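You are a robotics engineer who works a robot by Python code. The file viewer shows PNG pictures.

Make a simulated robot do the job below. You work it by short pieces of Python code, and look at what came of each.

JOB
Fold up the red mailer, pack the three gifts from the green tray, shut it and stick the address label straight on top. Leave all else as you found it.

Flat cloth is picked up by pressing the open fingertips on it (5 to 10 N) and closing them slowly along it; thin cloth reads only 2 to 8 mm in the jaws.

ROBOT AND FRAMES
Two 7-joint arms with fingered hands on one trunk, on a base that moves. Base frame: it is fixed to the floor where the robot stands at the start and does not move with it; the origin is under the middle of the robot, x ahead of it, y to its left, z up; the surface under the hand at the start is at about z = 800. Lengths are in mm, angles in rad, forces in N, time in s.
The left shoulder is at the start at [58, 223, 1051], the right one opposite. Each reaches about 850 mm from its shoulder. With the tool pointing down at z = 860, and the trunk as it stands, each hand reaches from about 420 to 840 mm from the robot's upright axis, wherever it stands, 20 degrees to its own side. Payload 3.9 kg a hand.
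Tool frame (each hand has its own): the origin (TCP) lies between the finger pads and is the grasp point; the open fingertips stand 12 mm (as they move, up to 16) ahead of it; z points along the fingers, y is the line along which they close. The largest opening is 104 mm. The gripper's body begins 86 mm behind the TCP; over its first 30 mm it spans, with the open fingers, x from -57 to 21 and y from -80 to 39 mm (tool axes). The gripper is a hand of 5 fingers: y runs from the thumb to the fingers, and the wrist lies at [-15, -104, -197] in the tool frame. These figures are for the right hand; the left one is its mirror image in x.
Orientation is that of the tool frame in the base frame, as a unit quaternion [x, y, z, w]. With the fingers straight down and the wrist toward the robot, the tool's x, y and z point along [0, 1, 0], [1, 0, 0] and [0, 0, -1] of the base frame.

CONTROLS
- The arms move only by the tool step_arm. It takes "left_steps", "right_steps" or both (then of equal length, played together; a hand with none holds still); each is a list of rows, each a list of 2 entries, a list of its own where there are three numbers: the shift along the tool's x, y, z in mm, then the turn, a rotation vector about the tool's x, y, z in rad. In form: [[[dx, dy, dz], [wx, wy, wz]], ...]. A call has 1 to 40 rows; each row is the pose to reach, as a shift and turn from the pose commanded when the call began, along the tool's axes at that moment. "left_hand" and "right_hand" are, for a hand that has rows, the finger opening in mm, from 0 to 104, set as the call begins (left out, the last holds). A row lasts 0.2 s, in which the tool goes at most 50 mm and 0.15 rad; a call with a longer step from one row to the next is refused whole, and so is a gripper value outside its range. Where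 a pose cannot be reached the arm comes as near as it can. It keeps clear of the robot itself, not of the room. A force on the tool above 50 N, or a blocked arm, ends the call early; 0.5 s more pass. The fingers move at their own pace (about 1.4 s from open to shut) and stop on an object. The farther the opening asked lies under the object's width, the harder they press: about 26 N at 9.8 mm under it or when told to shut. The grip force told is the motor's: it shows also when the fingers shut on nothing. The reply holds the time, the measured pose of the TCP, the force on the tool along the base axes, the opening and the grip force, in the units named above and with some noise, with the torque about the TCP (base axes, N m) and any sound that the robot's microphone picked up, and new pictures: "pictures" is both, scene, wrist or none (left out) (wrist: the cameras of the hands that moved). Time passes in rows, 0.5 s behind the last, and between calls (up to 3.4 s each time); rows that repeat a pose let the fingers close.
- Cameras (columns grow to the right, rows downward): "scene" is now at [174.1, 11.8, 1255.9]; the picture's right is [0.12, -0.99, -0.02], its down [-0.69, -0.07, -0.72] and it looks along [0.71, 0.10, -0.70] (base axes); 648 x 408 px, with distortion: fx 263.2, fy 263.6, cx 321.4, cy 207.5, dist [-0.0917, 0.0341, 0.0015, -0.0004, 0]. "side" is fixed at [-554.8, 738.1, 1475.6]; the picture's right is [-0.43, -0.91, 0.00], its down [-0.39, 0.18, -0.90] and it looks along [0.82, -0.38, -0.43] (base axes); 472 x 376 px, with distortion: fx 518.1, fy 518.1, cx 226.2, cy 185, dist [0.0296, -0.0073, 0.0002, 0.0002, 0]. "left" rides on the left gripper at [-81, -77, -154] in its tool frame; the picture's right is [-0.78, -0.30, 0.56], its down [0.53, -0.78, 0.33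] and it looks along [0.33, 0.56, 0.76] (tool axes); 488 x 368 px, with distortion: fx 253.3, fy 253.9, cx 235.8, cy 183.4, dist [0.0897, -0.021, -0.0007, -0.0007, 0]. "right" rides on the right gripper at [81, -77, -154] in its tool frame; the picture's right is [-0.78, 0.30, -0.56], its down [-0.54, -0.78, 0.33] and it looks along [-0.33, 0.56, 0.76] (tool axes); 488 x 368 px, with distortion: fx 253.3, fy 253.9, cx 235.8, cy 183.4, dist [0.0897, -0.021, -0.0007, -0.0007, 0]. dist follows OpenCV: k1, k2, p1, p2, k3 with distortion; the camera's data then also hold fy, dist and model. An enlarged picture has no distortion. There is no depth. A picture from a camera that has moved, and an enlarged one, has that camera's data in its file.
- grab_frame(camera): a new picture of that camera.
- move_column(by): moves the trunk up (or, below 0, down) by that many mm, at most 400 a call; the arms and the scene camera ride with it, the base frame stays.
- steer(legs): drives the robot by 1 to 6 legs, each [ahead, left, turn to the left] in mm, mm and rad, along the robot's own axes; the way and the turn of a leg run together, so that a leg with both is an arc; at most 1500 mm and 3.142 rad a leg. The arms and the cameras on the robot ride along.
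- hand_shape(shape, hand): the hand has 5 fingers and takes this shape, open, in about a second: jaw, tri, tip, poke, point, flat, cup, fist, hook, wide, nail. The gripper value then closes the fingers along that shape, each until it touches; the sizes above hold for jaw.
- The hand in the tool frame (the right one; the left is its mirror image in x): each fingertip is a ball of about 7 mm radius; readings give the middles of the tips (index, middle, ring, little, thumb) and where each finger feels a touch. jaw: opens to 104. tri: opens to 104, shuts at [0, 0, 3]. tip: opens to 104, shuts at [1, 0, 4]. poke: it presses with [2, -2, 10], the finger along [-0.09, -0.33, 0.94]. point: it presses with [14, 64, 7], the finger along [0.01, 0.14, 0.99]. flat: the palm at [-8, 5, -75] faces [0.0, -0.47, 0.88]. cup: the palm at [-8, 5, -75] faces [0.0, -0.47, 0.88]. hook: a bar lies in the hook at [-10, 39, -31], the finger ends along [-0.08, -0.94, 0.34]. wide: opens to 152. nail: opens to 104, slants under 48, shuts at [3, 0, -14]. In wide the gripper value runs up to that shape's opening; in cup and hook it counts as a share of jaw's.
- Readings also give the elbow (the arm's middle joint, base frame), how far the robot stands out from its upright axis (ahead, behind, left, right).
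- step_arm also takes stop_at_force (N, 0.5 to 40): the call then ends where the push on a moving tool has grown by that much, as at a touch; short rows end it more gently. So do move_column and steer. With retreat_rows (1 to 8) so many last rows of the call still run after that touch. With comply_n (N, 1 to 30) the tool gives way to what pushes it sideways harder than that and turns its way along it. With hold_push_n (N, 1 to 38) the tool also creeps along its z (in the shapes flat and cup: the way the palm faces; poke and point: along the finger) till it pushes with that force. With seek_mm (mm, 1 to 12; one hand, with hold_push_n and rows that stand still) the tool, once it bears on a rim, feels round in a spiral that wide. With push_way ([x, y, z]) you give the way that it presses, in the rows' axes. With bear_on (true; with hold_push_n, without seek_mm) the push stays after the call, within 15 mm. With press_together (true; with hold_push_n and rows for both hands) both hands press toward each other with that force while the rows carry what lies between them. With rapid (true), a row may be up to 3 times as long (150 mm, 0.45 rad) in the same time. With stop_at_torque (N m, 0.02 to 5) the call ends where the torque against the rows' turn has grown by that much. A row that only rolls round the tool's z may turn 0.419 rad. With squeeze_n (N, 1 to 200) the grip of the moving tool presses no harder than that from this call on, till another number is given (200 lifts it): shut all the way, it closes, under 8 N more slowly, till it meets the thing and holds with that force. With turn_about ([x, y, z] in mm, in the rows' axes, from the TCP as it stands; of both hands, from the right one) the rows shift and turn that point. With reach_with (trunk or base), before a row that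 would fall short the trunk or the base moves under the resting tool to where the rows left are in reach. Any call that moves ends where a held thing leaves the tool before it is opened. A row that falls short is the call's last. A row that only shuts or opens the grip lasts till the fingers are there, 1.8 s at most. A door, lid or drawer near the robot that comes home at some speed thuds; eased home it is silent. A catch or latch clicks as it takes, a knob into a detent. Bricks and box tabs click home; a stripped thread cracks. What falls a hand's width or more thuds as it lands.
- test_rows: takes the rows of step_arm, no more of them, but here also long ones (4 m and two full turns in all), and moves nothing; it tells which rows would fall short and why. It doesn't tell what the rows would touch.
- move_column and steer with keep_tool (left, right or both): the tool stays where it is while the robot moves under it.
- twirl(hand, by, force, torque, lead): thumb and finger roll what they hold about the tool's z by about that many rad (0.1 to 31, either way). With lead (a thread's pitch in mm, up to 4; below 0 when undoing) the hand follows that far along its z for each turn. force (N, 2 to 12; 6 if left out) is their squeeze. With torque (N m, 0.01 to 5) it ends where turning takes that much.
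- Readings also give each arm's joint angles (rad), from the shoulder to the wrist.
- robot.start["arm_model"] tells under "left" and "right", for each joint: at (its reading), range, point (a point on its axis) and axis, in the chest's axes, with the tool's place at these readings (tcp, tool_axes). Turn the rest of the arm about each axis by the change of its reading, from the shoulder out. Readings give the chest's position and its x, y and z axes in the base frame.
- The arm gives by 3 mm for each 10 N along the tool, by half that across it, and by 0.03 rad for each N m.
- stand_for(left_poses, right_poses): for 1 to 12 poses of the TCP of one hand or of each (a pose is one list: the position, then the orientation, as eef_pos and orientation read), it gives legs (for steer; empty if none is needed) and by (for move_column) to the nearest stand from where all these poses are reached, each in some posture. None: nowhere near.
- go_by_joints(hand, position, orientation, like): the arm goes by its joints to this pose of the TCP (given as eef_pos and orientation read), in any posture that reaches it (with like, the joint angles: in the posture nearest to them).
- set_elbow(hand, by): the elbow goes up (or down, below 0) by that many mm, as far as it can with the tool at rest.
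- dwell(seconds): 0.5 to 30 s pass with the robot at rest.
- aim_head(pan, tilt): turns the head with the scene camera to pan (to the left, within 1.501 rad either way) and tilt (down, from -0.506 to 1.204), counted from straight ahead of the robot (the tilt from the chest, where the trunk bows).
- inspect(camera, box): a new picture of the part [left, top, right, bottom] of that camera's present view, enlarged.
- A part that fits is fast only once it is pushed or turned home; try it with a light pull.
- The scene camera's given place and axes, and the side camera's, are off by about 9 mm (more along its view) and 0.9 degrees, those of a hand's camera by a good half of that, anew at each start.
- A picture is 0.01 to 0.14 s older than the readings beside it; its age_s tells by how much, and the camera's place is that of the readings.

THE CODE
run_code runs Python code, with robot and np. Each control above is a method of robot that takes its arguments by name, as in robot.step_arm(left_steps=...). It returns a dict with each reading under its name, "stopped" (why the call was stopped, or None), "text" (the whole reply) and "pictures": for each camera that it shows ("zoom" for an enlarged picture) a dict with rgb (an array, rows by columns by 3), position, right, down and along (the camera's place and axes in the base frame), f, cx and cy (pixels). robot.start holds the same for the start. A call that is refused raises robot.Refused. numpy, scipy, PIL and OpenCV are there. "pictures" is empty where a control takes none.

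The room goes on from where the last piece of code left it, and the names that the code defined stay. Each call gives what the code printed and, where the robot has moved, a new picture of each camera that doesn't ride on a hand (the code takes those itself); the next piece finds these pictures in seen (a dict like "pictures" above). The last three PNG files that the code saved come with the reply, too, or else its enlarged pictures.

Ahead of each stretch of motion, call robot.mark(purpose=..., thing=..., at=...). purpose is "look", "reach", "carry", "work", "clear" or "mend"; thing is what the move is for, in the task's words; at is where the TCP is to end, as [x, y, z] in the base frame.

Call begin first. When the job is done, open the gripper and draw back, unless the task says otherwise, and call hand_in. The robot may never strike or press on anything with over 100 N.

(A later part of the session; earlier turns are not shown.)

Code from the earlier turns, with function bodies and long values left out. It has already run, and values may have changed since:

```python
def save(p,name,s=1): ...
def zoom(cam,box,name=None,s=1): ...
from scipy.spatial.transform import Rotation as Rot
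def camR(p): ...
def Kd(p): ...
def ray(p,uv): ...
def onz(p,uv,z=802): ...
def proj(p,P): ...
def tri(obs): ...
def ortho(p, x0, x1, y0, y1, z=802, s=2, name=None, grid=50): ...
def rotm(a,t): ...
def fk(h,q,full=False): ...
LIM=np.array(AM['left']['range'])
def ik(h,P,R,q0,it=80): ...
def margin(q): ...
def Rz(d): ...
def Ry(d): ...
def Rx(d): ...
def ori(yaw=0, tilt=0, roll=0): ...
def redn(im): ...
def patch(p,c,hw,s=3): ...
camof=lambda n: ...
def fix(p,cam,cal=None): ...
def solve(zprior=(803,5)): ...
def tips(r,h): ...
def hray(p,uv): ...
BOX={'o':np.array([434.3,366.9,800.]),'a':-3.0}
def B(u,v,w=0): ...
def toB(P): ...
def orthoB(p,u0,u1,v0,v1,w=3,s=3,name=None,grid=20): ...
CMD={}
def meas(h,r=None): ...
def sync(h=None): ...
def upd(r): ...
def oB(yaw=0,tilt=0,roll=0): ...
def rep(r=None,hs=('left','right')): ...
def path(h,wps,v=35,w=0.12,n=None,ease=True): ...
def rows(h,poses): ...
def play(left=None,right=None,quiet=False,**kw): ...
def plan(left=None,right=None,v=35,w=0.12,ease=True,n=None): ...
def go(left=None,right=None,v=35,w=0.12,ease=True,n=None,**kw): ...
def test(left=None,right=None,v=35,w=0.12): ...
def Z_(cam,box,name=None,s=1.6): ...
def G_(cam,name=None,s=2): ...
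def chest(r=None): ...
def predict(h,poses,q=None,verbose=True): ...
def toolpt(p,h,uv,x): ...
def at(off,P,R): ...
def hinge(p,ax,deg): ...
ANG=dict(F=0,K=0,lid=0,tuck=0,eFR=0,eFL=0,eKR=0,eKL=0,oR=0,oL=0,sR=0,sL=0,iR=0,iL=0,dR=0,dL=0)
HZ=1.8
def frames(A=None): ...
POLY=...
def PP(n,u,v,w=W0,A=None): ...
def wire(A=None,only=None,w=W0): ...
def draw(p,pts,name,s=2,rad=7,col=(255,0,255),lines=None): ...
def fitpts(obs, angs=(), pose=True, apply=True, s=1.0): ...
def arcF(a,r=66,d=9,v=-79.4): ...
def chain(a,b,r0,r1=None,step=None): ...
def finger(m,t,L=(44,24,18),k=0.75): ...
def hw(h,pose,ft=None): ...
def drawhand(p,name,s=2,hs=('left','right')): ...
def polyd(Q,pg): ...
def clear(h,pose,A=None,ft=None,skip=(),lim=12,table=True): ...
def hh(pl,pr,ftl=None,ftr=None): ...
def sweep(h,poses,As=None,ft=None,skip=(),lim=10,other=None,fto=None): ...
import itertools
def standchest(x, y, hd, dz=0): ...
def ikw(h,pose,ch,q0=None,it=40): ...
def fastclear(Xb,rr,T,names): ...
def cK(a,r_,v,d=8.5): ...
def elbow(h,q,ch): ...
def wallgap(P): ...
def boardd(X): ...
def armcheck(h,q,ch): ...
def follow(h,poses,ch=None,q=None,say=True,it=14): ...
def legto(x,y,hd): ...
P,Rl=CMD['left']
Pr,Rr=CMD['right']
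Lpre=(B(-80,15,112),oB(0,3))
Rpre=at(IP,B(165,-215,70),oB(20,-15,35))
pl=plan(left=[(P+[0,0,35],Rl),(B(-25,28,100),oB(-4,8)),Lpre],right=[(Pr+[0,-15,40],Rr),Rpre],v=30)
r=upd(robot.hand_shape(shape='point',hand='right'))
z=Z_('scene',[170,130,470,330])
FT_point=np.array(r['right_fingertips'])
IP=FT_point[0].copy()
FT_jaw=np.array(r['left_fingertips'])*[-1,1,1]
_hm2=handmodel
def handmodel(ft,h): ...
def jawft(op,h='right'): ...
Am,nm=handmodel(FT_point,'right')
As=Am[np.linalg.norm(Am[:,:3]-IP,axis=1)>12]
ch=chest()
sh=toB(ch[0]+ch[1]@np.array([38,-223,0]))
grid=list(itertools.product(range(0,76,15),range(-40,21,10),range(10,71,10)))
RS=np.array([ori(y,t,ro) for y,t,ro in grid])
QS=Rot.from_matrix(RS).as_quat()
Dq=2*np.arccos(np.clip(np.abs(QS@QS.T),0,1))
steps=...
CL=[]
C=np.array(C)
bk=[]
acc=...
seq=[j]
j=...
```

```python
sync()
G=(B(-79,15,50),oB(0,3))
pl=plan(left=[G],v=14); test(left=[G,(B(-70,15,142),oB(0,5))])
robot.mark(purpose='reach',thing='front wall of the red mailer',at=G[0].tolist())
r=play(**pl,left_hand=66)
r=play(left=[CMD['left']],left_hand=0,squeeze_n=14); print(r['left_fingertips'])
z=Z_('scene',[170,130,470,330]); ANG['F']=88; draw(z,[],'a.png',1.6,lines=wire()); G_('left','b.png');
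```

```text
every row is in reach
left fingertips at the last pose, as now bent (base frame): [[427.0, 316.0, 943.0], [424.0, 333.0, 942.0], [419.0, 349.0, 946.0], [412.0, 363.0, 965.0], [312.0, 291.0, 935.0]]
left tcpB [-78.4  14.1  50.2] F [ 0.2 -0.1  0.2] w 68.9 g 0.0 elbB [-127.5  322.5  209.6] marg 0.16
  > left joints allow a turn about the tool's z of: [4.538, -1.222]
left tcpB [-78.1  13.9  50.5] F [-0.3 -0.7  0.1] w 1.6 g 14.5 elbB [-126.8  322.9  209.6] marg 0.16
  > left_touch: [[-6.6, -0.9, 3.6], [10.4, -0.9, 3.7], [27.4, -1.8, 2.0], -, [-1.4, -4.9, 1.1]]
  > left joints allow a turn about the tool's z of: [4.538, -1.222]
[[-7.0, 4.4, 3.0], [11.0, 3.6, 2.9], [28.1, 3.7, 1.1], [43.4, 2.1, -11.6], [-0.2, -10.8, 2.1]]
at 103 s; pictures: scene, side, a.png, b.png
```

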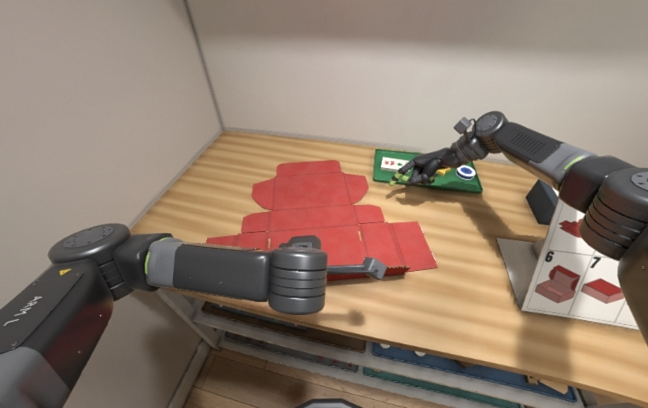

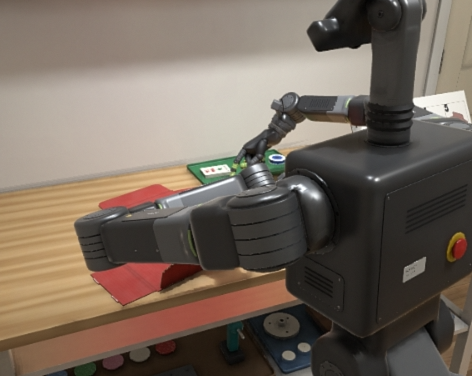

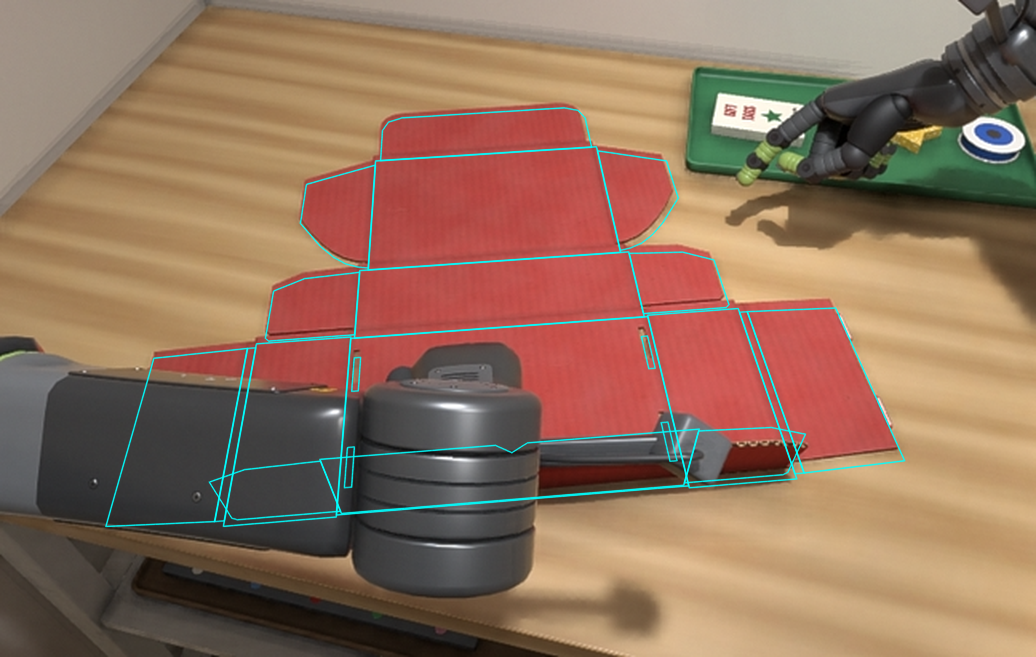

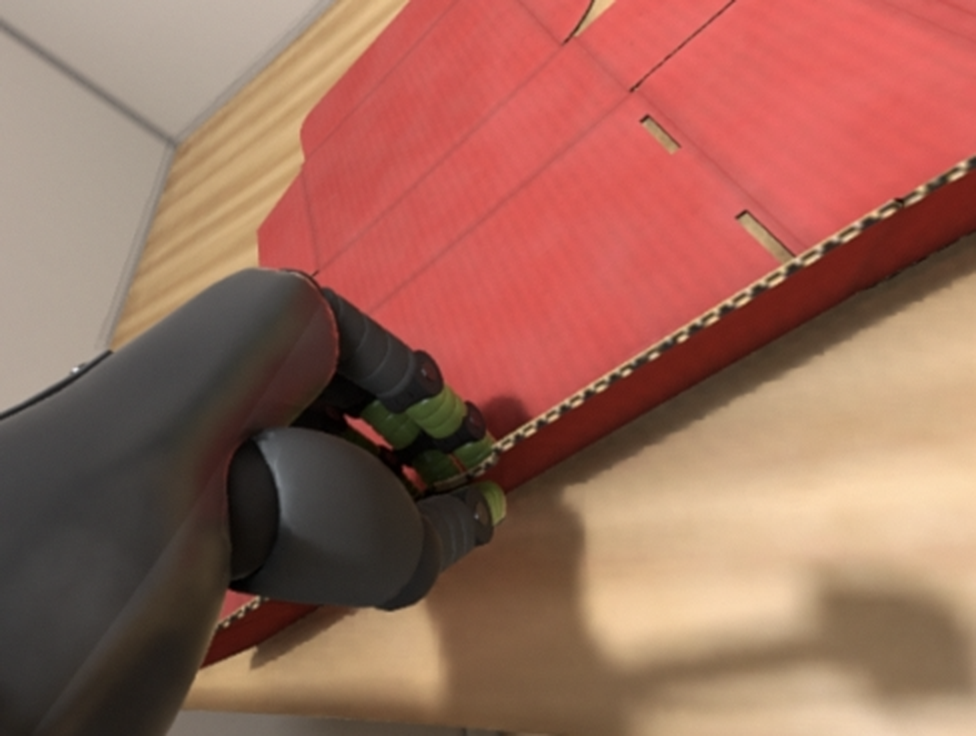

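```python
UP=(B(-77,15,140),oB(0,5))
robot.mark(purpose='carry',thing='tilt the red mailer up by its front wall',at=UP[0].tolist())
r=go(left=[UP],v=14)
zs_=Z_('scene',[260,140,470,290],'a.png',1.6); zr=G_('right','b.png'); zd=Z_('side',[90,170,250,290],'c.png',2)
```

```text
left tcpB [-79.8  13.4 137.8] F [ 0.  -0.3  0.3] w 0.0 g 14.3 elbB [-106.   316.9  320.1] marg 0.17
  > left_touch: [[-7.2, -1.2, 3.7], [10.6, -1.9, 2.9], [26.3, -2.9, -0.3], [42.3, -3.5, -12.2], [0.2, -4.5, 1.6]]
  > left joints allow a turn about the tool's z of: [4.538, -1.222]
at 105 s; pictures: scene, side, a.png, b.png, c.png
```

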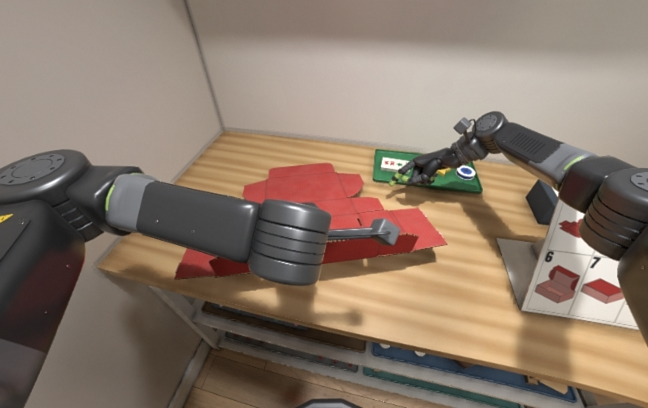

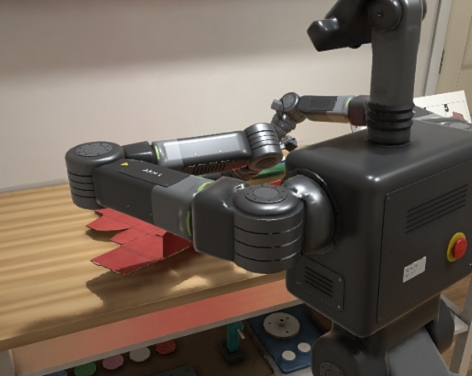

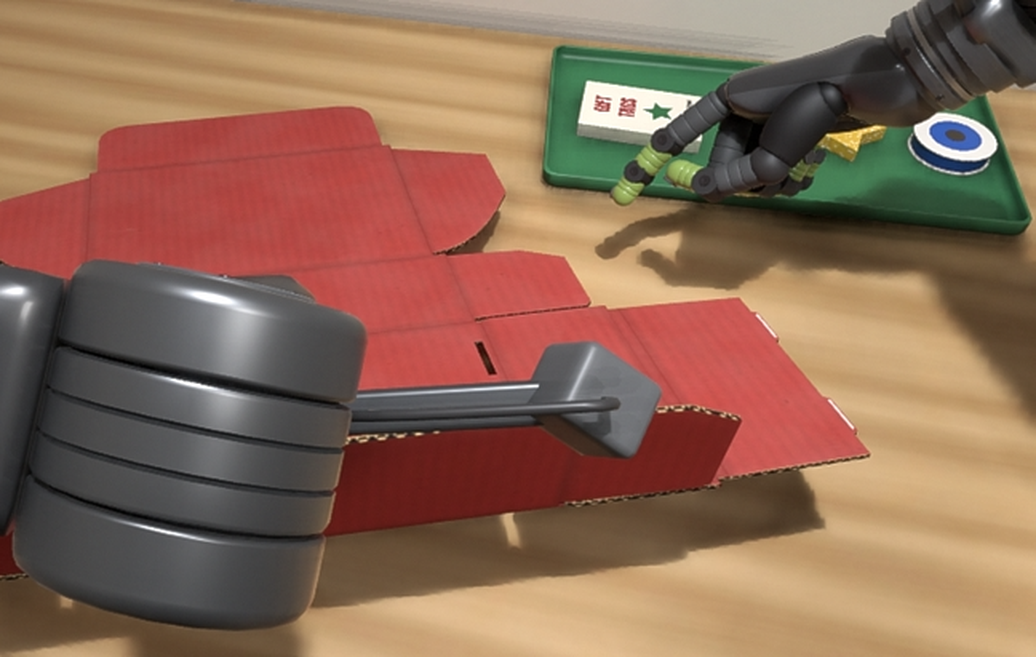

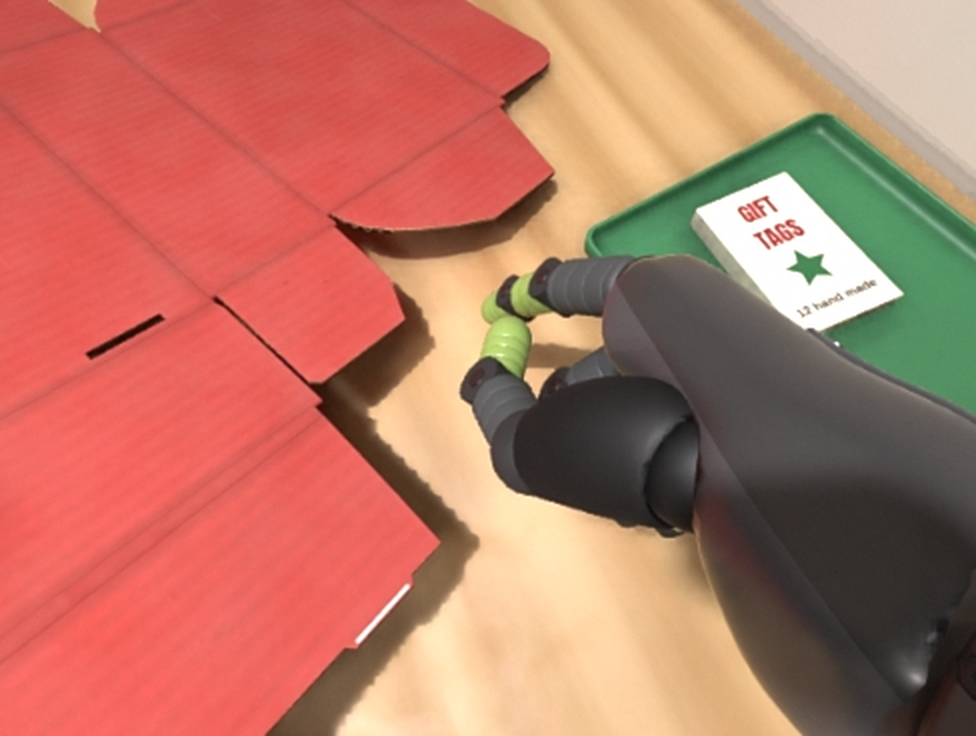

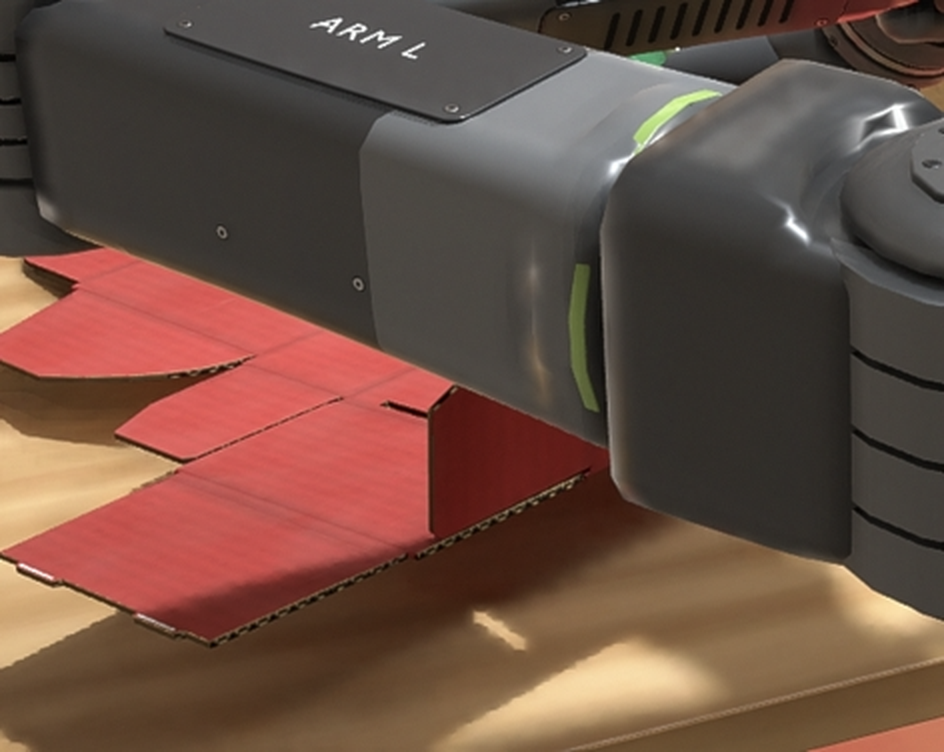

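```python
TP={}
for n,a,b in [('notch',(433,254),(330,215)),('earTop',(446,255),(334,224)),('earCh1',(520,250),(388,277)),('earCh2',(565,256),(405,318)),('earLow',(590,303),(323,380)),('dust1',(505,196),(497,216)),('dust2',(486,155),(553,174)),('lidc',(390,146),(503,100)),('baseC',(475,320),(215,298)),('inB',(738,298),(440,543))]:
    X,e=tri([(zs_,np.array(a)/1.6),(zr,np.array(b)/2)]); TP[n]=X; print(n,toB(X),round(e[0],1))
print(toB(tips(r,'right')[0]))
```

```text
notch [156.9 -95.8  34.6] 0.3
earTop [ 154.1 -103.6   35.9] 0.1
earCh1 [ 152.7 -151.1   36.9] 0.4
earCh2 [ 142.3 -177.3   39.4] 0.0
earLow [  93.5 -179.6   47.2] 0.4
dust1 [ 225.7 -156.4   21.4] 1.4
dust2 [ 276.2 -153.8   15.3] 0.7
lidc [301.1 -86.   11.3] 0.7
baseC [  83.4 -109.    49.5] 0.5
inB [  85.6 -267.1   50.1] 0.7
[ 166.1 -214.5   67.8]
at 105 s; pictures: none, as the robot has not moved
```

```python
BOX['a']+=3.4
BOX['o']=TP['notch']-Rz(BOX['a'])@np.array([150.5,-112,0]); BOX['o'][2]=800
_frames=frames
def frames(A=None):
    T=_frames(A); A={**ANG,**(A or {})}
    if A.get('pitch',0):
        E=hinge([-76.5,0,HZ],[0,1,0],A['pitch']); E[:3,3]+=[A.get('du',0),0,A.get('lift',0)]
        T={k:E@v for k,v in T.items()}
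    return T
TILT={'pitch':15.6,'lift':87.5,'du':5,'K':5,'lid':1.6,'tuck':2.4,'F':74}
for n,pn,c in [('notch','lid',(152.5,-112)),('earCh1','eKR',(146.5,-165)),('baseC','base',(77,-119)),('lidc','lid',(301,-110.7)),('inB','iR',(71,-276))]: print(n,toB(TP[n]),toB(PP(n and pn,*c,A=TILT)))
def ik(h,P,R,q0,it=80,gain=0.05):
    q=np.array(q0,float); mid=LIM.mean(1); half=(LIM[:,1]-LIM[:,0])/2
    for k in range(it):
        p,Rt,ax,pt=fk(h,q,True)
        e=np.r_[(P-p)/300,Rot.from_matrix(R@Rt.T).as_rotvec()]
        J=np.vstack([np.cross(ax,p-pt).T/300,ax.T]); Ji=J.T@np.linalg.inv(J@J.T+1e-3*np.eye(6))
        x=(q-mid)/half; g=-np.sign(x)*np.maximum(np.abs(x)-0.85,0)*2
        dq=Ji@e+(np.eye(7)-Ji@J)@g*(1 if k<it-4 else 0)
        n=np.abs(dq).max()
        if n>0.25: dq*=0.25/n
        q=np.clip(q+dq,LIM[:,0],LIM[:,1])
        if n<1e-4: break
    p,Rt=fk(h,q)
    return q,np.linalg.norm(P-p),np.linalg.norm(Rot.from_matrix(R@Rt.T).as_rotvec())
T=frames(TILT); Am,nm=handmodel(FT_point,'right'); res=[]
grid2=list(itertools.product(range(-30,91,15),range(-30,31,10),range(0,61,10)))
for g in grid2:
    Rm=ori(*g); X0=(Am[:,:3]-IP)@Rm.T
    for vv in (-118,-124,-130,-136):
      for uu in (152,160,168):
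        for ww in (13,19):
            Xb=X0+[uu,vv,ww]
            if (Xb[:,2]-Am[:,3]).min()<3: continue
            k=Xb[:,2]-Am[:,3]<62
            d=np.min([polyd((Xb[k]-T[n][:3,3])@T[n][:3,:3],POLY[n])-Am[k,3] for n in ('K','lid','dR','eKR','oR')])
            if d>-0.5: res.append((vv,round(float(d),1),uu,ww,g))
res.sort(reverse=True); print(len(res))
seen_g=set()
for x in res:
    if x[4] in seen_g: continue
    seen_g.add(x[4]); p=at(IP,B(x[2],x[0],x[3]),oB(*x[4])); q,m=ikw('right',p,chest()); print(x,'%.2f gap %.0f'%(m,armcheck('right',q,chest())))
    if len(seen_g)>24: break
```

```text
notch [ 150.5 -112.    34.6] [ 150.8 -112.    35.7]
earCh1 [ 143.1 -167.    36.9] [ 144.9 -165.    36.8]
baseC [  76.4 -120.8   49.5] [  76.7 -119.    49.5]
lidc [ 295.  -110.8   11.3] [ 297.5 -110.7   12.5]
inB [  69.2 -278.7   50.1] [  71.  -276.    51.1]
69
(-130, 2.1, 152, 13, (90, 20, 10)) -1.00 gap 90
(-130, 0.3, 160, 13, (75, 20, 0)) -1.00 gap 104
(-130, -0.4, 152, 19, (90, 20, 20)) -1.00 gap 90
(-130, -0.4, 152, 13, (30, -20, 40)) -1.00 gap 104
(-136, 2.4, 152, 19, (30, -20, 50)) -1.00 gap 86
(-136, 2.3, 152, 19, (45, -10, 40)) -1.00 gap 94
(-136, 1.9, 160, 13, (75, 20, 10)) -1.00 gap 96
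(-136, 1.9, 152, 19, (15, -30, 50)) -1.00 gap 87
(-136, 1.8, 152, 19, (30, -20, 30)) 0.17 gap 126
(-136, 1.8, 152, 13, (90, 10, 20)) -1.00 gap 104
(-136, 1.7, 152, 19, (45, -10, 30)) -1.00 gap 106
(-136, 1.6, 152, 19, (15, -30, 30)) 0.35 gap 116
(-136, 1.4, 152, 19, (75, 0, 20)) -1.00 gap 112
(-136, 1.3, 160, 13, (90, 20, 0)) -1.00 gap 110
(-136, 1.3, 152, 19, (15, -30, 40)) -1.00 gap 105
(-136, 1.2, 152, 19, (60, -10, 20)) -1.00 gap 123
(-136, 1.0, 152, 13, (30, -30, 50)) -1.00 gap 100
(-136, 0.9, 152, 19, (90, 0, 10)) -1.00 gap 123
(-136, 0.8, 160, 19, (75, 30, 0)) -1.00 gap 87
(-136, 0.8, 152, 19, (15, -30, 20)) 0.64 gap 113
(-136, 0.8, 152, 13, (90, 10, 10)) -1.00 gap 101
(-136, 0.8, 152, 13, (30, -20, 20)) 0.64 gap 98
(-136, 0.6, 160, 19, (90, 30, 0)) -1.00 gap 97
(-136, 0.5, 152, 13, (75, -10, 10)) -1.00 gap 134
(-136, 0.4, 152, 19, (45, -20, 20)) -1.00 gap 137
at 105 s; pictures: none, as the robot has not moved
```

```python
sync(); P,Rl=CMD['left']
piv=P.copy(); Rd=Rz(-9)
newo=piv+Rd@(BOX['o']-piv); newo[2]=800
BOX['o']=newo; BOX['a']-=9
TILT.update(pitch=18.5,lift=103,du=5)
Lt=(P+[0,0,15.5],Rd@Rl)
Rin=oB(22,-22,40); Rpre=at(IP,B(168,-200,75),Rin)
pl=plan(left=[Lt],right=[Rpre],v=12,w=0.03)
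sweep('right',pl['right'][-1:],[TILT]); follow('right',pl['right']); follow('left',pl['left'])
path2=[(10,(150,-132,22),(22,-22,40))]
for a,rr_,vv,g in [(20,76,-128,(20,-22,45)),(45,74,-124,(20,-22,55)),(60,73,-122,(25,-20,55)),(75,71,-120,(35,-15,50)),(90,70,-118,(45,-10,45)),(105,69,-116,(55,-5,40)),(120,68,-114,(60,-5,38)),(135,67,-112,(60,-5,35))]:
    p=at(IP,cK(a,rr_,vv),oB(*g)); print(a,end=' '); follow('right',[p],it=50); sweep('right',[p],[{'K':a}],skip=('idxT',),lim=4)
```

```text
right {} hands 
right margin min 0.43 at 5 room gap min -1 at 6 q [1.56, 0.58, -1.72, 0.65, 2.43, -1.37, -0.35]
left margin min 0.21 at 6 room gap min 201 at 6 q [1.8, 0.45, -1.65, 2.31, 0.94, -1.61, 1.78]
20 right margin min 0.43 at 0 room gap min 21 at 0 q [1.42, 0.57, -1.66, 0.82, 2.43, -1.16, -0.27]
right {'idx/eKR': (-2.7, 0), 'idx/dR': (-1.7, 0)} hands 
45 right margin min 0.43 at 0 room gap min 5 at 0 q [1.32, 0.61, -1.45, 0.84, 2.43, -1.26, -0.25]
right {'idx/dR': (-3.1, 0), 'idx/eKR': (-2.4, 0), 'ring/eKR': (2.1, 0), 'mid/eKR': (2.3, 0)} hands 
60 right margin min 0.43 at 0 room gap min 5 at 0 q [1.33, 0.64, -1.45, 0.89, 2.43, -1.29, -0.27]
right {'idx/eKR': (-1.9, 0), 'idx/dR': (-1.6, 0), 'idx/K': (3.0, 0), 'ring/eKR': (3.1, 0)} hands 
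75 right margin min 0.43 at 0 room gap min 11 at 0 q [1.4, 0.66, -1.53, 0.98, 2.43, -1.27, -0.34]
right {'idx/eKR': (-1.7, 0), 'idx/dR': (0.3, 0), 'idx/K': (1.6, 0)} hands 
90 right margin min 0.43 at 0 room gap min 16 at 0 q [1.46, 0.69, -1.6, 1.05, 2.43, -1.25, -0.44]
right {'idx/eKR': (-0.8, 0), 'thT/dR': (0.2, 0), 'idx/K': (0.9, 0), 'idx/dR': (1.5, 0), 'th/dR': (3.4, 0)} hands 
105 right margin min 0.43 at 0 room gap min 19 at 0 q [1.49, 0.71, -1.65, 1.12, 2.43, -1.23, -0.57]
right {'idx/eKR': (0.3, 0), 'idx/K': (1.0, 0), 'thT/dR': (1.8, 0), 'idx/dR': (2.6, 0), 'th/dR': (3.6, 0)} hands 
120 right margin min 0.44 at 0 room gap min 25 at 0 q [1.5, 0.71, -1.69, 1.15, 2.42, -1.25, -0.63]
right {'idx/eKR': (1.7, 0), 'idx/K': (1.8, 0)} hands 
135 right margin min 0.49 at 0 room gap min 26 at 0 q [1.51, 0.76, -1.71, 1.28, 2.38, -1.15, -0.6]
right {'idx/K': (2.6, 0), 'idx/eKR': (2.6, 0)} hands
at 105 s; pictures: none, as the robot has not moved
```

```python
BOX['a']+=9; BOX['o']=piv+Rd.T@(BOX['o']-piv); BOX['o'][2]=800
O0,A0=BOX['o'].copy(),BOX['a']
KP=[(20,76,-128,(20,-22,45)),(45,74,-124,(20,-22,55)),(60,73,-122,(25,-20,55)),(75,71,-120,(35,-15,50)),(90,70,-118,(45,-10,45)),(105,69,-116,(55,-5,40)),(120,68,-114,(60,-5,38)),(135,67,-112,(60,-5,35))]
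def setbox(rot,du,dv):
    BOX['o']=piv+Rz(rot)@(O0-piv)+Rz(11)@np.array([du,dv,0]); BOX['o'][2]=800; BOX['a']=A0+rot
for rot,du,dv,st in [(-3,0,0,None),(-6,0,25,None),(-9,0,45,None),(-6,-10,20,None),(-8,0,40,(-30,250,0.19)),(-8,0,50,(-15,260,0.17))]:
    setbox(rot,du,dv); ch=chest() if st is None else standchest(*st); o=[]
    for a,rr_,vv,g in KP[::2]+[KP[1]]:
        q,m=ikw('right',at(IP,cK(a,rr_,vv),oB(*g)),ch,it=50); o.append('%d: j4 %.2f g%.0f%s'%(a,q[3],armcheck('right',q,ch),'X' if m<0 else ''))
    for n,p in [('pinch',(B(-81,10,50),oB(-3.4,3))),('up',(B(-79,10,155),oB(-3.4,5))),('away',(B(-60,260,60),oB(0,0)))]:
        q,m=ikw('left',p,ch,it=50); o.append('%s %.2f g%.0f'%(n,m,armcheck('left',q,ch)))
    print(rot,du,dv,st,' | '.join(o))
setbox(0,0,0)
```

```text
-3 0 0 None 20: j4 0.42 g71 | 60: j4 0.55 g47 | 90: j4 0.80 g42 | 120: j4 0.93 g45 | 45: j4 0.45 g55 | pinch 0.29 g215 | up 0.23 g214 | away 0.12 g67
-6 0 25 None 20: j4 0.70 g54 | 60: j4 0.78 g36 | 90: j4 0.96 g40 | 120: j4 1.06 g47 | 45: j4 0.73 g38 | pinch 0.23 g185 | up 0.17 g183 | away 0.19 g67
-9 0 45 None 20: j4 0.88 g46 | 60: j4 0.96 g30 | 90: j4 1.10 g40 | 120: j4 1.18 g49 | 45: j4 0.91 g31 | pinch 0.18 g162 | up 0.12 g159 | away 0.27 g67
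-6 -10 20 None 20: j4 0.79 g44 | 60: j4 0.87 g26 | 90: j4 1.03 g34 | 120: j4 1.13 g41 | 45: j4 0.81 g29 | pinch 0.21 g192 | up 0.15 g190 | away 0.15 g67
-8 0 40 (-30, 250, 0.19) 20: j4 0.75 g70 | 60: j4 0.83 g51 | 90: j4 1.00 g58 | 120: j4 1.10 g65 | 45: j4 0.77 g54 | pinch 0.28 g166 | up 0.22 g164 | away 0.20 g24
-8 0 50 (-15, 260, 0.17) 20: j4 0.87 g68 | 60: j4 0.93 g52 | 90: j4 1.09 g60 | 120: j4 1.18 g67 | 45: j4 0.88 g53 | pinch 0.21 g156 | up 0.16 g155 | away 0.13 g12
at 105 s; pictures: none, as the robot has not moved
```

```python
setbox(-5.5,0,22)
Lt=(P+Rz(11)@np.array([0,22,0])+[0,0,15.5],Rz(-5.5)@Rl)
Rin=oB(22,-22,40); Rpre=at(IP,B(166,-185,62),Rin)
pl=plan(left=[Lt],right=[Rpre],v=8,w=0.03)
sweep('right',pl['right'][-1:],[TILT]); follow('right',pl['right'])
robot.mark(purpose='reach',thing='under the lid of the red mailer',at=Rpre[0].tolist())
r=play(**pl); print('gap',armcheck('right',np.array(r['right_joint angles']),chest()))
zs_=Z_('scene',[280,140,430,250]); draw(zs_,tips(r,'right')[:1],'a.png',1.6,lines=wire(TILT)); zr=Z_('right',[90,40,330,230]); draw(zr,tips(r,'right')[:1],'b.png',2,lines=wire(TILT));
```

```text
right {} hands 
right margin min 0.43 at 4 room gap min 12 at 0 q [1.53, 0.41, -1.71, 0.47, 2.43, -1.41, -0.4]
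left tcpB [-76.8  10.8 154.7] F [-0.1  0.4 -1.2] w 0.0 g 14.3 elbB [-131.7  327.9  347.5] marg 0.18
right tcpB [ 115.  -232.8   75.3] F [-1.1 -0.   0.3] w 0.0 g 0.0 elbB [-147.4 -380.9  289.4] marg 0.43
  > left_touch: [[-8.0, -0.3, 4.3], [10.4, -2.0, 2.9], [27.0, -3.4, -0.8], -, [-0.8, -4.2, 3.0]]
  > left joints allow a turn about the tool's z of: [4.538, -1.222]
  > right joints allow a turn about the tool's z of: [1.396, 0.0]
gap 44.56278919955193
at 107 s; pictures: scene, side, a.png, b.png
```

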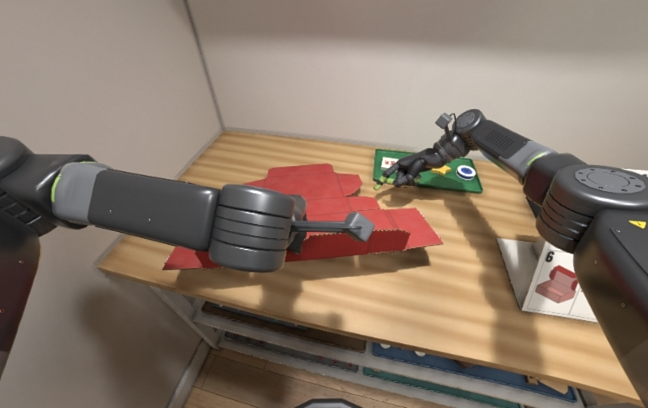

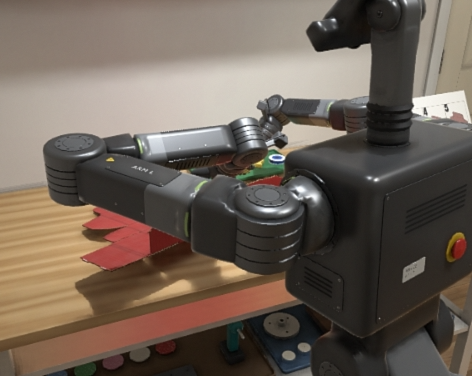

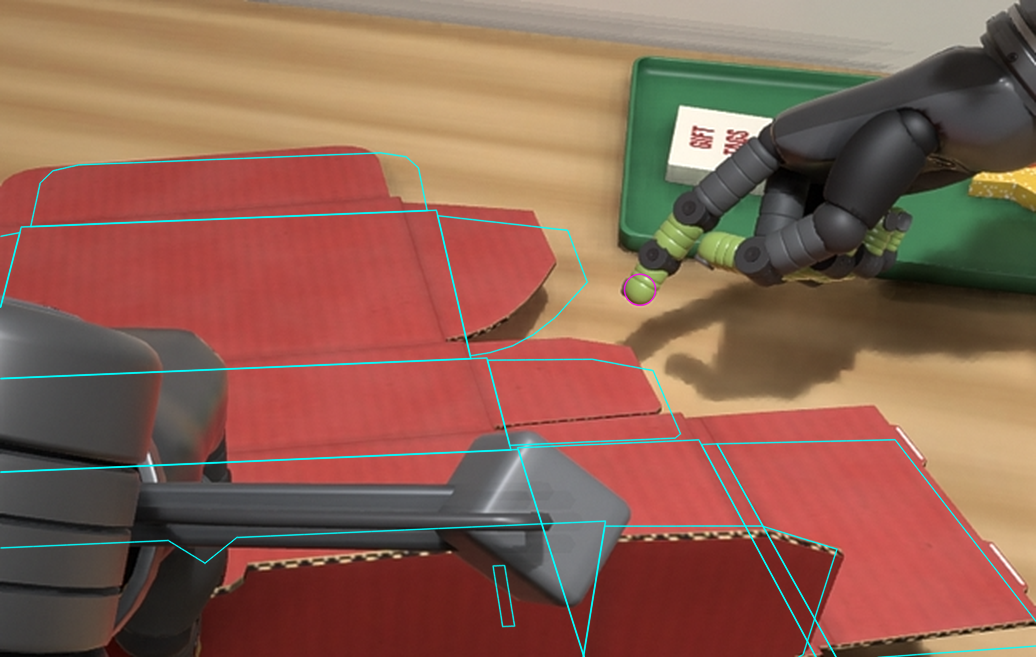

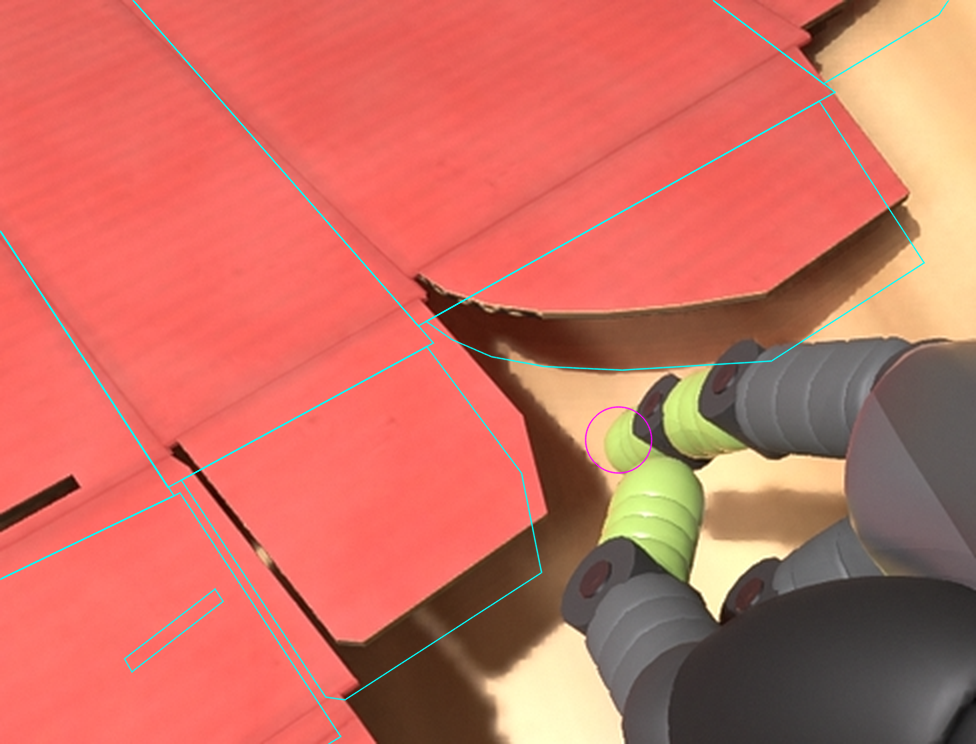

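```python
TP={}
for n,a,b in [('notch',(446,340),(416,274)),('earCh1',(570,338),(522,413)),('earCh2',(630,347),(547,513)),('lidc',(401,199),(810,38)),('baseC',(497,428),(173,446)),('dust2',(533,211),(908,195))]:
    X,e=tri([(zs_,np.array(a)/1.6),(zr,np.array(b)/2)]); TP[n]=X; print(n,toB(X),round(e[0],1))
d=toB(TP['lidc'])-toB(TP['baseC']); da=np.degrees(np.arctan2(d[1],d[0]))-2.2; print(da)
BOX['a']+=da; BOX['o']=TP['notch']-Rz(BOX['a'])@np.array([148.5,-111.5,0]); BOX['o'][2]=800
TILT.update(pitch=18.6,lift=104.5,du=6)
for n,pn,c in [('notch','lid',(152.5,-112)),('earCh1','eKR',(146.5,-165)),('baseC','base',(77,-119)),('lidc','lid',(301,-110.7))]: print(n,toB(TP[n]),toB(PP(pn,*c,A=TILT)))
print(BOX,toB(meas('left')[0]))
for g in [(22,-22,40),(12,-22,40),(10,-18,42),(0,-15,42)]:
    p=at(IP,B(150,-131,24),oB(*g)); print(g,end=' '); follow('right',[p],it=50); sweep('right',[p],[TILT],lim=4)
for a,rr_,vv,g in KP:
    g=(g[0]-8,g[1]+3,g[2]); p=at(IP,cK(a,rr_,vv),oB(*g)); print(a,end=' '); follow('right',[p],it=50); sweep('right',[p],[{'K':a}],skip=('idxT',),lim=1)
```

```text
notch [ 155.1 -100.4   44.2] 0.0
earCh1 [ 150.8 -155.9   46.8] 0.4
earCh2 [ 140.  -181.5   49.2] 0.4
lidc [299.7 -92.4  12.6] 0.4
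baseC [  81.5 -113.3   62.5] 0.2
dust2 [ 274.5 -159.5   20.3] 0.3
3.2705103280431054
notch [ 148.5 -111.5   44.2] [ 148.7 -112.    41.1]
earCh1 [ 141.1 -166.7   46.8] [ 142.9 -165.    42.5]
baseC [  74.4 -120.2   62.5] [  75.5 -119.    58.8]
lidc [ 293.4 -111.8   12.6] [ 294.  -110.7   10.2]
{'o': array([436.2, 334.9, 800. ]), 'a': np.float64(16.100148614951056)} [-76.6  12.7 154.7]
(22, -22, 40) right margin min 0.44 at 0 room gap min 87 at 0 q [1.47, 0.32, -1.71, 0.5, 2.42, -1.32, -0.39]
right {'mid/eKR': (-2.6, 0), 'idx/dR': (1.1, 0), 'idx/eKR': (1.2, 0), 'thT/eKR': (3.9, 0)} hands 
(12, -22, 40) right margin min 0.47 at 0 room gap min 58 at 0 q [1.5, 0.5, -1.75, 0.88, 2.39, -1.04, -0.13]
right {'mid/eKR': (-8.5, 0), 'idx/eKR': (-0.6, 0), 'idx/dR': (2.5, 0), 'thT/eKR': (2.8, 0), 'ring/eKR': (3.2, 0)} hands 
(10, -18, 42) right margin min 0.48 at 0 room gap min 46 at 0 q [1.48, 0.58, -1.75, 1.03, 2.39, -0.88, -0.08]
right {'mid/eKR': (-8.8, 0), 'idx/eKR': (-2.3, 0), 'thT/eKR': (-0.1, 0), 'th/eKR': (1.3, 0), 'idx/dR': (3.6, 0)} hands 
(0, -15, 42) right margin min 0.60 at 0 room gap min 48 at 0 q [1.54, 0.68, -1.87, 1.32, 2.26, -0.54, 0.23]
right {'mid/eKR': (-9.1, 0), 'idx/eKR': (-6.7, 0), 'thT/eKR': (-2.6, 0), 'th/eKR': (-1.6, 0), 'ring/eKR': (2.2, 0), 'midT/eKR': (3.8, 0)} hands 
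20 right margin min 0.43 at 0 room gap min 46 at 0 q [1.42, 0.53, -1.68, 0.9, 2.43, -1.0, -0.18]
right {'idx/eKR': (-3.7, 0), 'idx/dR': (0.5, 0)} hands 
45 right margin min 0.43 at 0 room gap min 30 at 0 q [1.32, 0.58, -1.47, 0.93, 2.43, -1.08, -0.18]
right {'idx/eKR': (-3.5, 0), 'idx/dR': (-1.6, 0), 'ring/eKR': (-1.4, 0)} hands 
60 right margin min 0.43 at 0 room gap min 27 at 0 q [1.33, 0.6, -1.47, 0.98, 2.43, -1.12, -0.2]
right {'idx/eKR': (-3.0, 0), 'idx/dR': (-2.4, 0), 'ring/eKR': (-1.4, 0)} hands 
75 right margin min 0.43 at 0 room gap min 30 at 0 q [1.4, 0.63, -1.55, 1.04, 2.43, -1.12, -0.28]
right {'idx/eKR': (-2.8, 0), 'idx/dR': (-1.2, 0), 'idx/K': (1.0, 0)} hands 
90 right margin min 0.43 at 0 room gap min 33 at 0 q [1.44, 0.65, -1.61, 1.1, 2.43, -1.12, -0.39]
right {'idx/eKR': (-1.8, 0), 'idx/K': (0.1, 0), 'idx/dR': (0.8, 0)} hands 
105 right margin min 0.43 at 0 room gap min 35 at 0 q [1.47, 0.67, -1.64, 1.15, 2.43, -1.11, -0.52]
right {'thT/dR': (-1.5, 0), 'idx/eKR': (-0.7, 0), 'idx/K': (0.0, 0)} hands 
120 right margin min 0.45 at 0 room gap min 38 at 0 q [1.47, 0.67, -1.65, 1.17, 2.41, -1.15, -0.58]
right {'idx/eKR': (0.7, 0), 'idx/K': (0.8, 0)} hands 
135 right margin min 0.50 at 0 room gap min 40 at 0 q [1.47, 0.72, -1.67, 1.29, 2.36, -1.06, -0.55]
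right {} hands
at 107 s; pictures: none, as the robot has not moved
```

```python
sync()
Rin=oB(20,-21,40)
ps=[at(IP,B(160,-158,46),Rin),at(IP,B(152,-131,28),Rin)]
robot.mark(purpose='reach',thing='under the lid of the red mailer',at=ps[-1][0].tolist())
r=go(right=ps,v=9); print(toB(tips(r,'right')[0]))
zr=Z_('right',[130,60,330,220]); draw(zr,tips(r,'right')[:1],'a.png',2); zs_=Z_('scene',[300,150,420,235]); draw(zs_,tips(r,'right')[:1],'b.png',1.6);
```

```text
right tcpB [ 103.3 -174.9   34.6] F [-1.1  0.8  0.4] w 0.0 g 0.1 elbB [-165.3 -354.5  266.1] marg 0.48
  > left_touch: [[-4.9, 0.4, 4.3], [9.3, -1.7, 2.7], [26.7, -3.3, 0.1], -, [0.3, -4.1, 2.7]]
  > right_touch: [[16.8, 67.7, -17.5], -, -, -, -]
  > right joints allow a turn about the tool's z of: [1.396, -0.175]
[ 150.3 -131.    26.3]
at 109 s; pictures: scene, side, a.png, b.png
```

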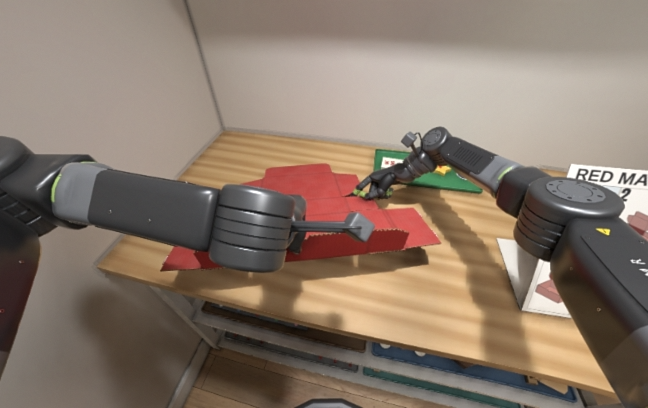

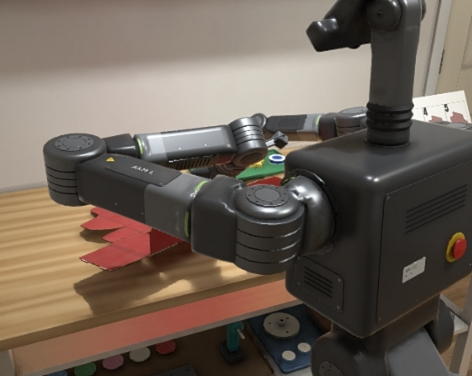

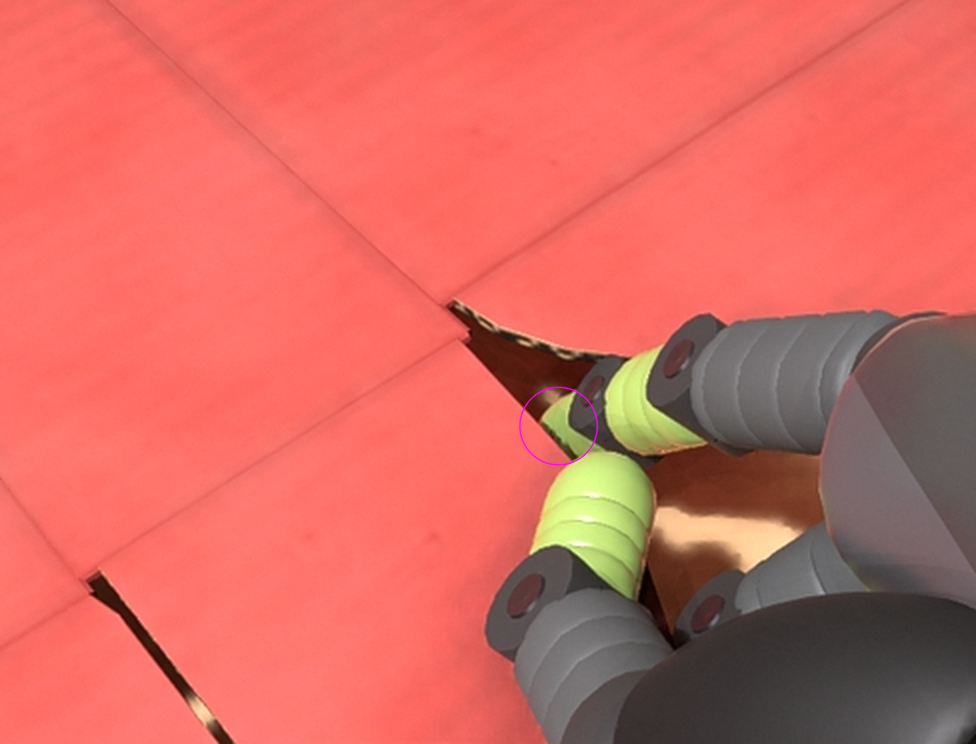

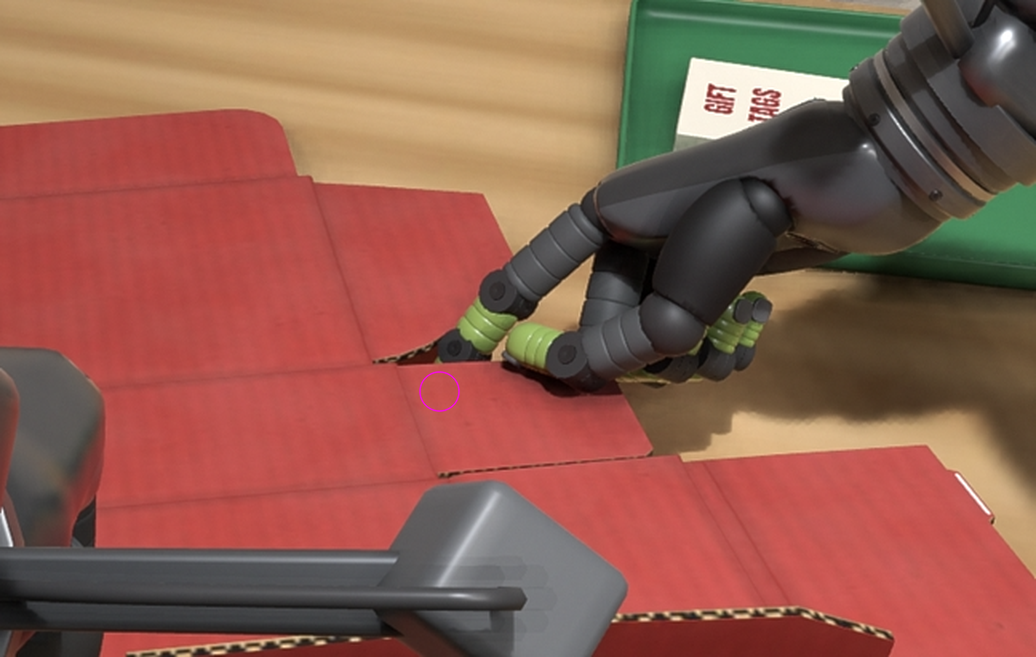

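```python
sync('left'); P,Rl=CMD['left']; uW=Rz(BOX['a'])@np.array([1.,0,0])
Ld=(np.r_[(P-uW*5.5)[:2],851.0],Rl@rotm([1,0,0],0))
robot.mark(purpose='carry',thing='set the front of the red mailer down',at=Ld[0].tolist())
r=go(left=[(P-uW*5+[0,0,-50],Rl),Ld],v=13); rep(hs=('right',))
for op,tl in [(80,-2),(70,-2),(90,-2)]:
    ft=jawft(op,'left'); H=at(ft[1],B(-24,18,10.5),oB(-3,tl)); print(op,toB(H[0]),end=' '); sweep('left',[H]*3,[{'F':66,'K':120},{'F':79,'K':135},{'F':85,'K':140}],ft=ft,skip=('idxT','midT','ringT'),lim=5); follow('left',[H],it=50)
zr=Z_('right',[130,60,330,220]); draw(zr,tips(r,'right')[:1],'a.png',2); zs_=Z_('scene',[200,140,460,310]); draw(zs_,tips(r,'right')[:1],'b.png',1.6,lines=wire());
```

```text
left tcpB [-82.3  13.7  52. ] F [-0.9 -0.9  1.6] w 0.0 g 14.5 elbB [-112.5  329.6  285.1] marg 0.20
  > left_touch: [[-5.2, 0.1, 3.7], [9.7, -1.9, 3.0], [27.8, -4.3, -0.4], -, [-0.3, -4.2, 2.2]]
  > left joints allow a turn about the tool's z of: [1.222, -1.222]
right tcpB [ 102.  -174.4   34.7] F [ 0.2 -0.9  0. ] w 96.0 g 0.0 elbB [-162.4 -354.7  269.5] marg 0.48
  > left_touch: [[-5.2, 0.1, 3.7], [9.7, -1.9, 3.0], [27.8, -4.3, -0.4], -, [-0.3, -4.2, 2.2]]
  > left joints allow a turn about the tool's z of: [1.222, -1.222]
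80 [-71.4   9.5  17.5] left {'wrist/tuck': (-35.8, 2), 'palm/lid': (-15.1, 2), 'cam/tuck': (-11.8, 2), 'ring/lid': (-7.3, 2), 'mid/lid': (-7.0, 2), 'lit/lid': (-6.7, 2), 'wrist/lid': (-5.7, 2), 'palm/tuck': (-5.1, 2), 'idx/lid': (-4.3, 2), 'th/F': (-1.8, 0)} hands 
left margin min 0.35 at 0 room gap min 195 at 0 q [1.47, 0.47, -1.79, 2.16, 0.68, -1.56, 1.82]
70 [-66.3   9.2  18. ] left {'wrist/tuck': (-35.6, 2), 'palm/lid': (-16.8, 2), 'cam/tuck': (-15.4, 2), 'wrist/lid': (-10.4, 2), 'lit/lid': (-9.5, 2), 'ring/lid': (-9.5, 2), 'mid/lid': (-9.5, 2), 'idx/lid': (-7.9, 2), 'th/F': (-7.7, 0), 'palm/tuck': (-6.2, 2), 'th/lid': (1.4, 2)} hands 
left margin min 0.36 at 0 room gap min 195 at 0 q [1.48, 0.47, -1.78, 2.15, 0.68, -1.55, 1.81]
90 [-76.4   9.7  16.9] left {'wrist/tuck': (-32.1, 2), 'palm/lid': (-11.4, 2), 'cam/tuck': (-7.5, 2), 'ring/lid': (-3.6, 2), 'mid/lid': (-3.3, 2), 'lit/lid': (-3.0, 2), 'palm/tuck': (-2.4, 2), 'wrist/lid': (-1.0, 2), 'idx/lid': (-0.6, 2), 'th/F': (3.6, 0)} hands 
left margin min 0.34 at 0 room gap min 196 at 0 q [1.47, 0.47, -1.79, 2.18, 0.67, -1.57, 1.83]
at 112 s; pictures: scene, side, a.png, b.png
```

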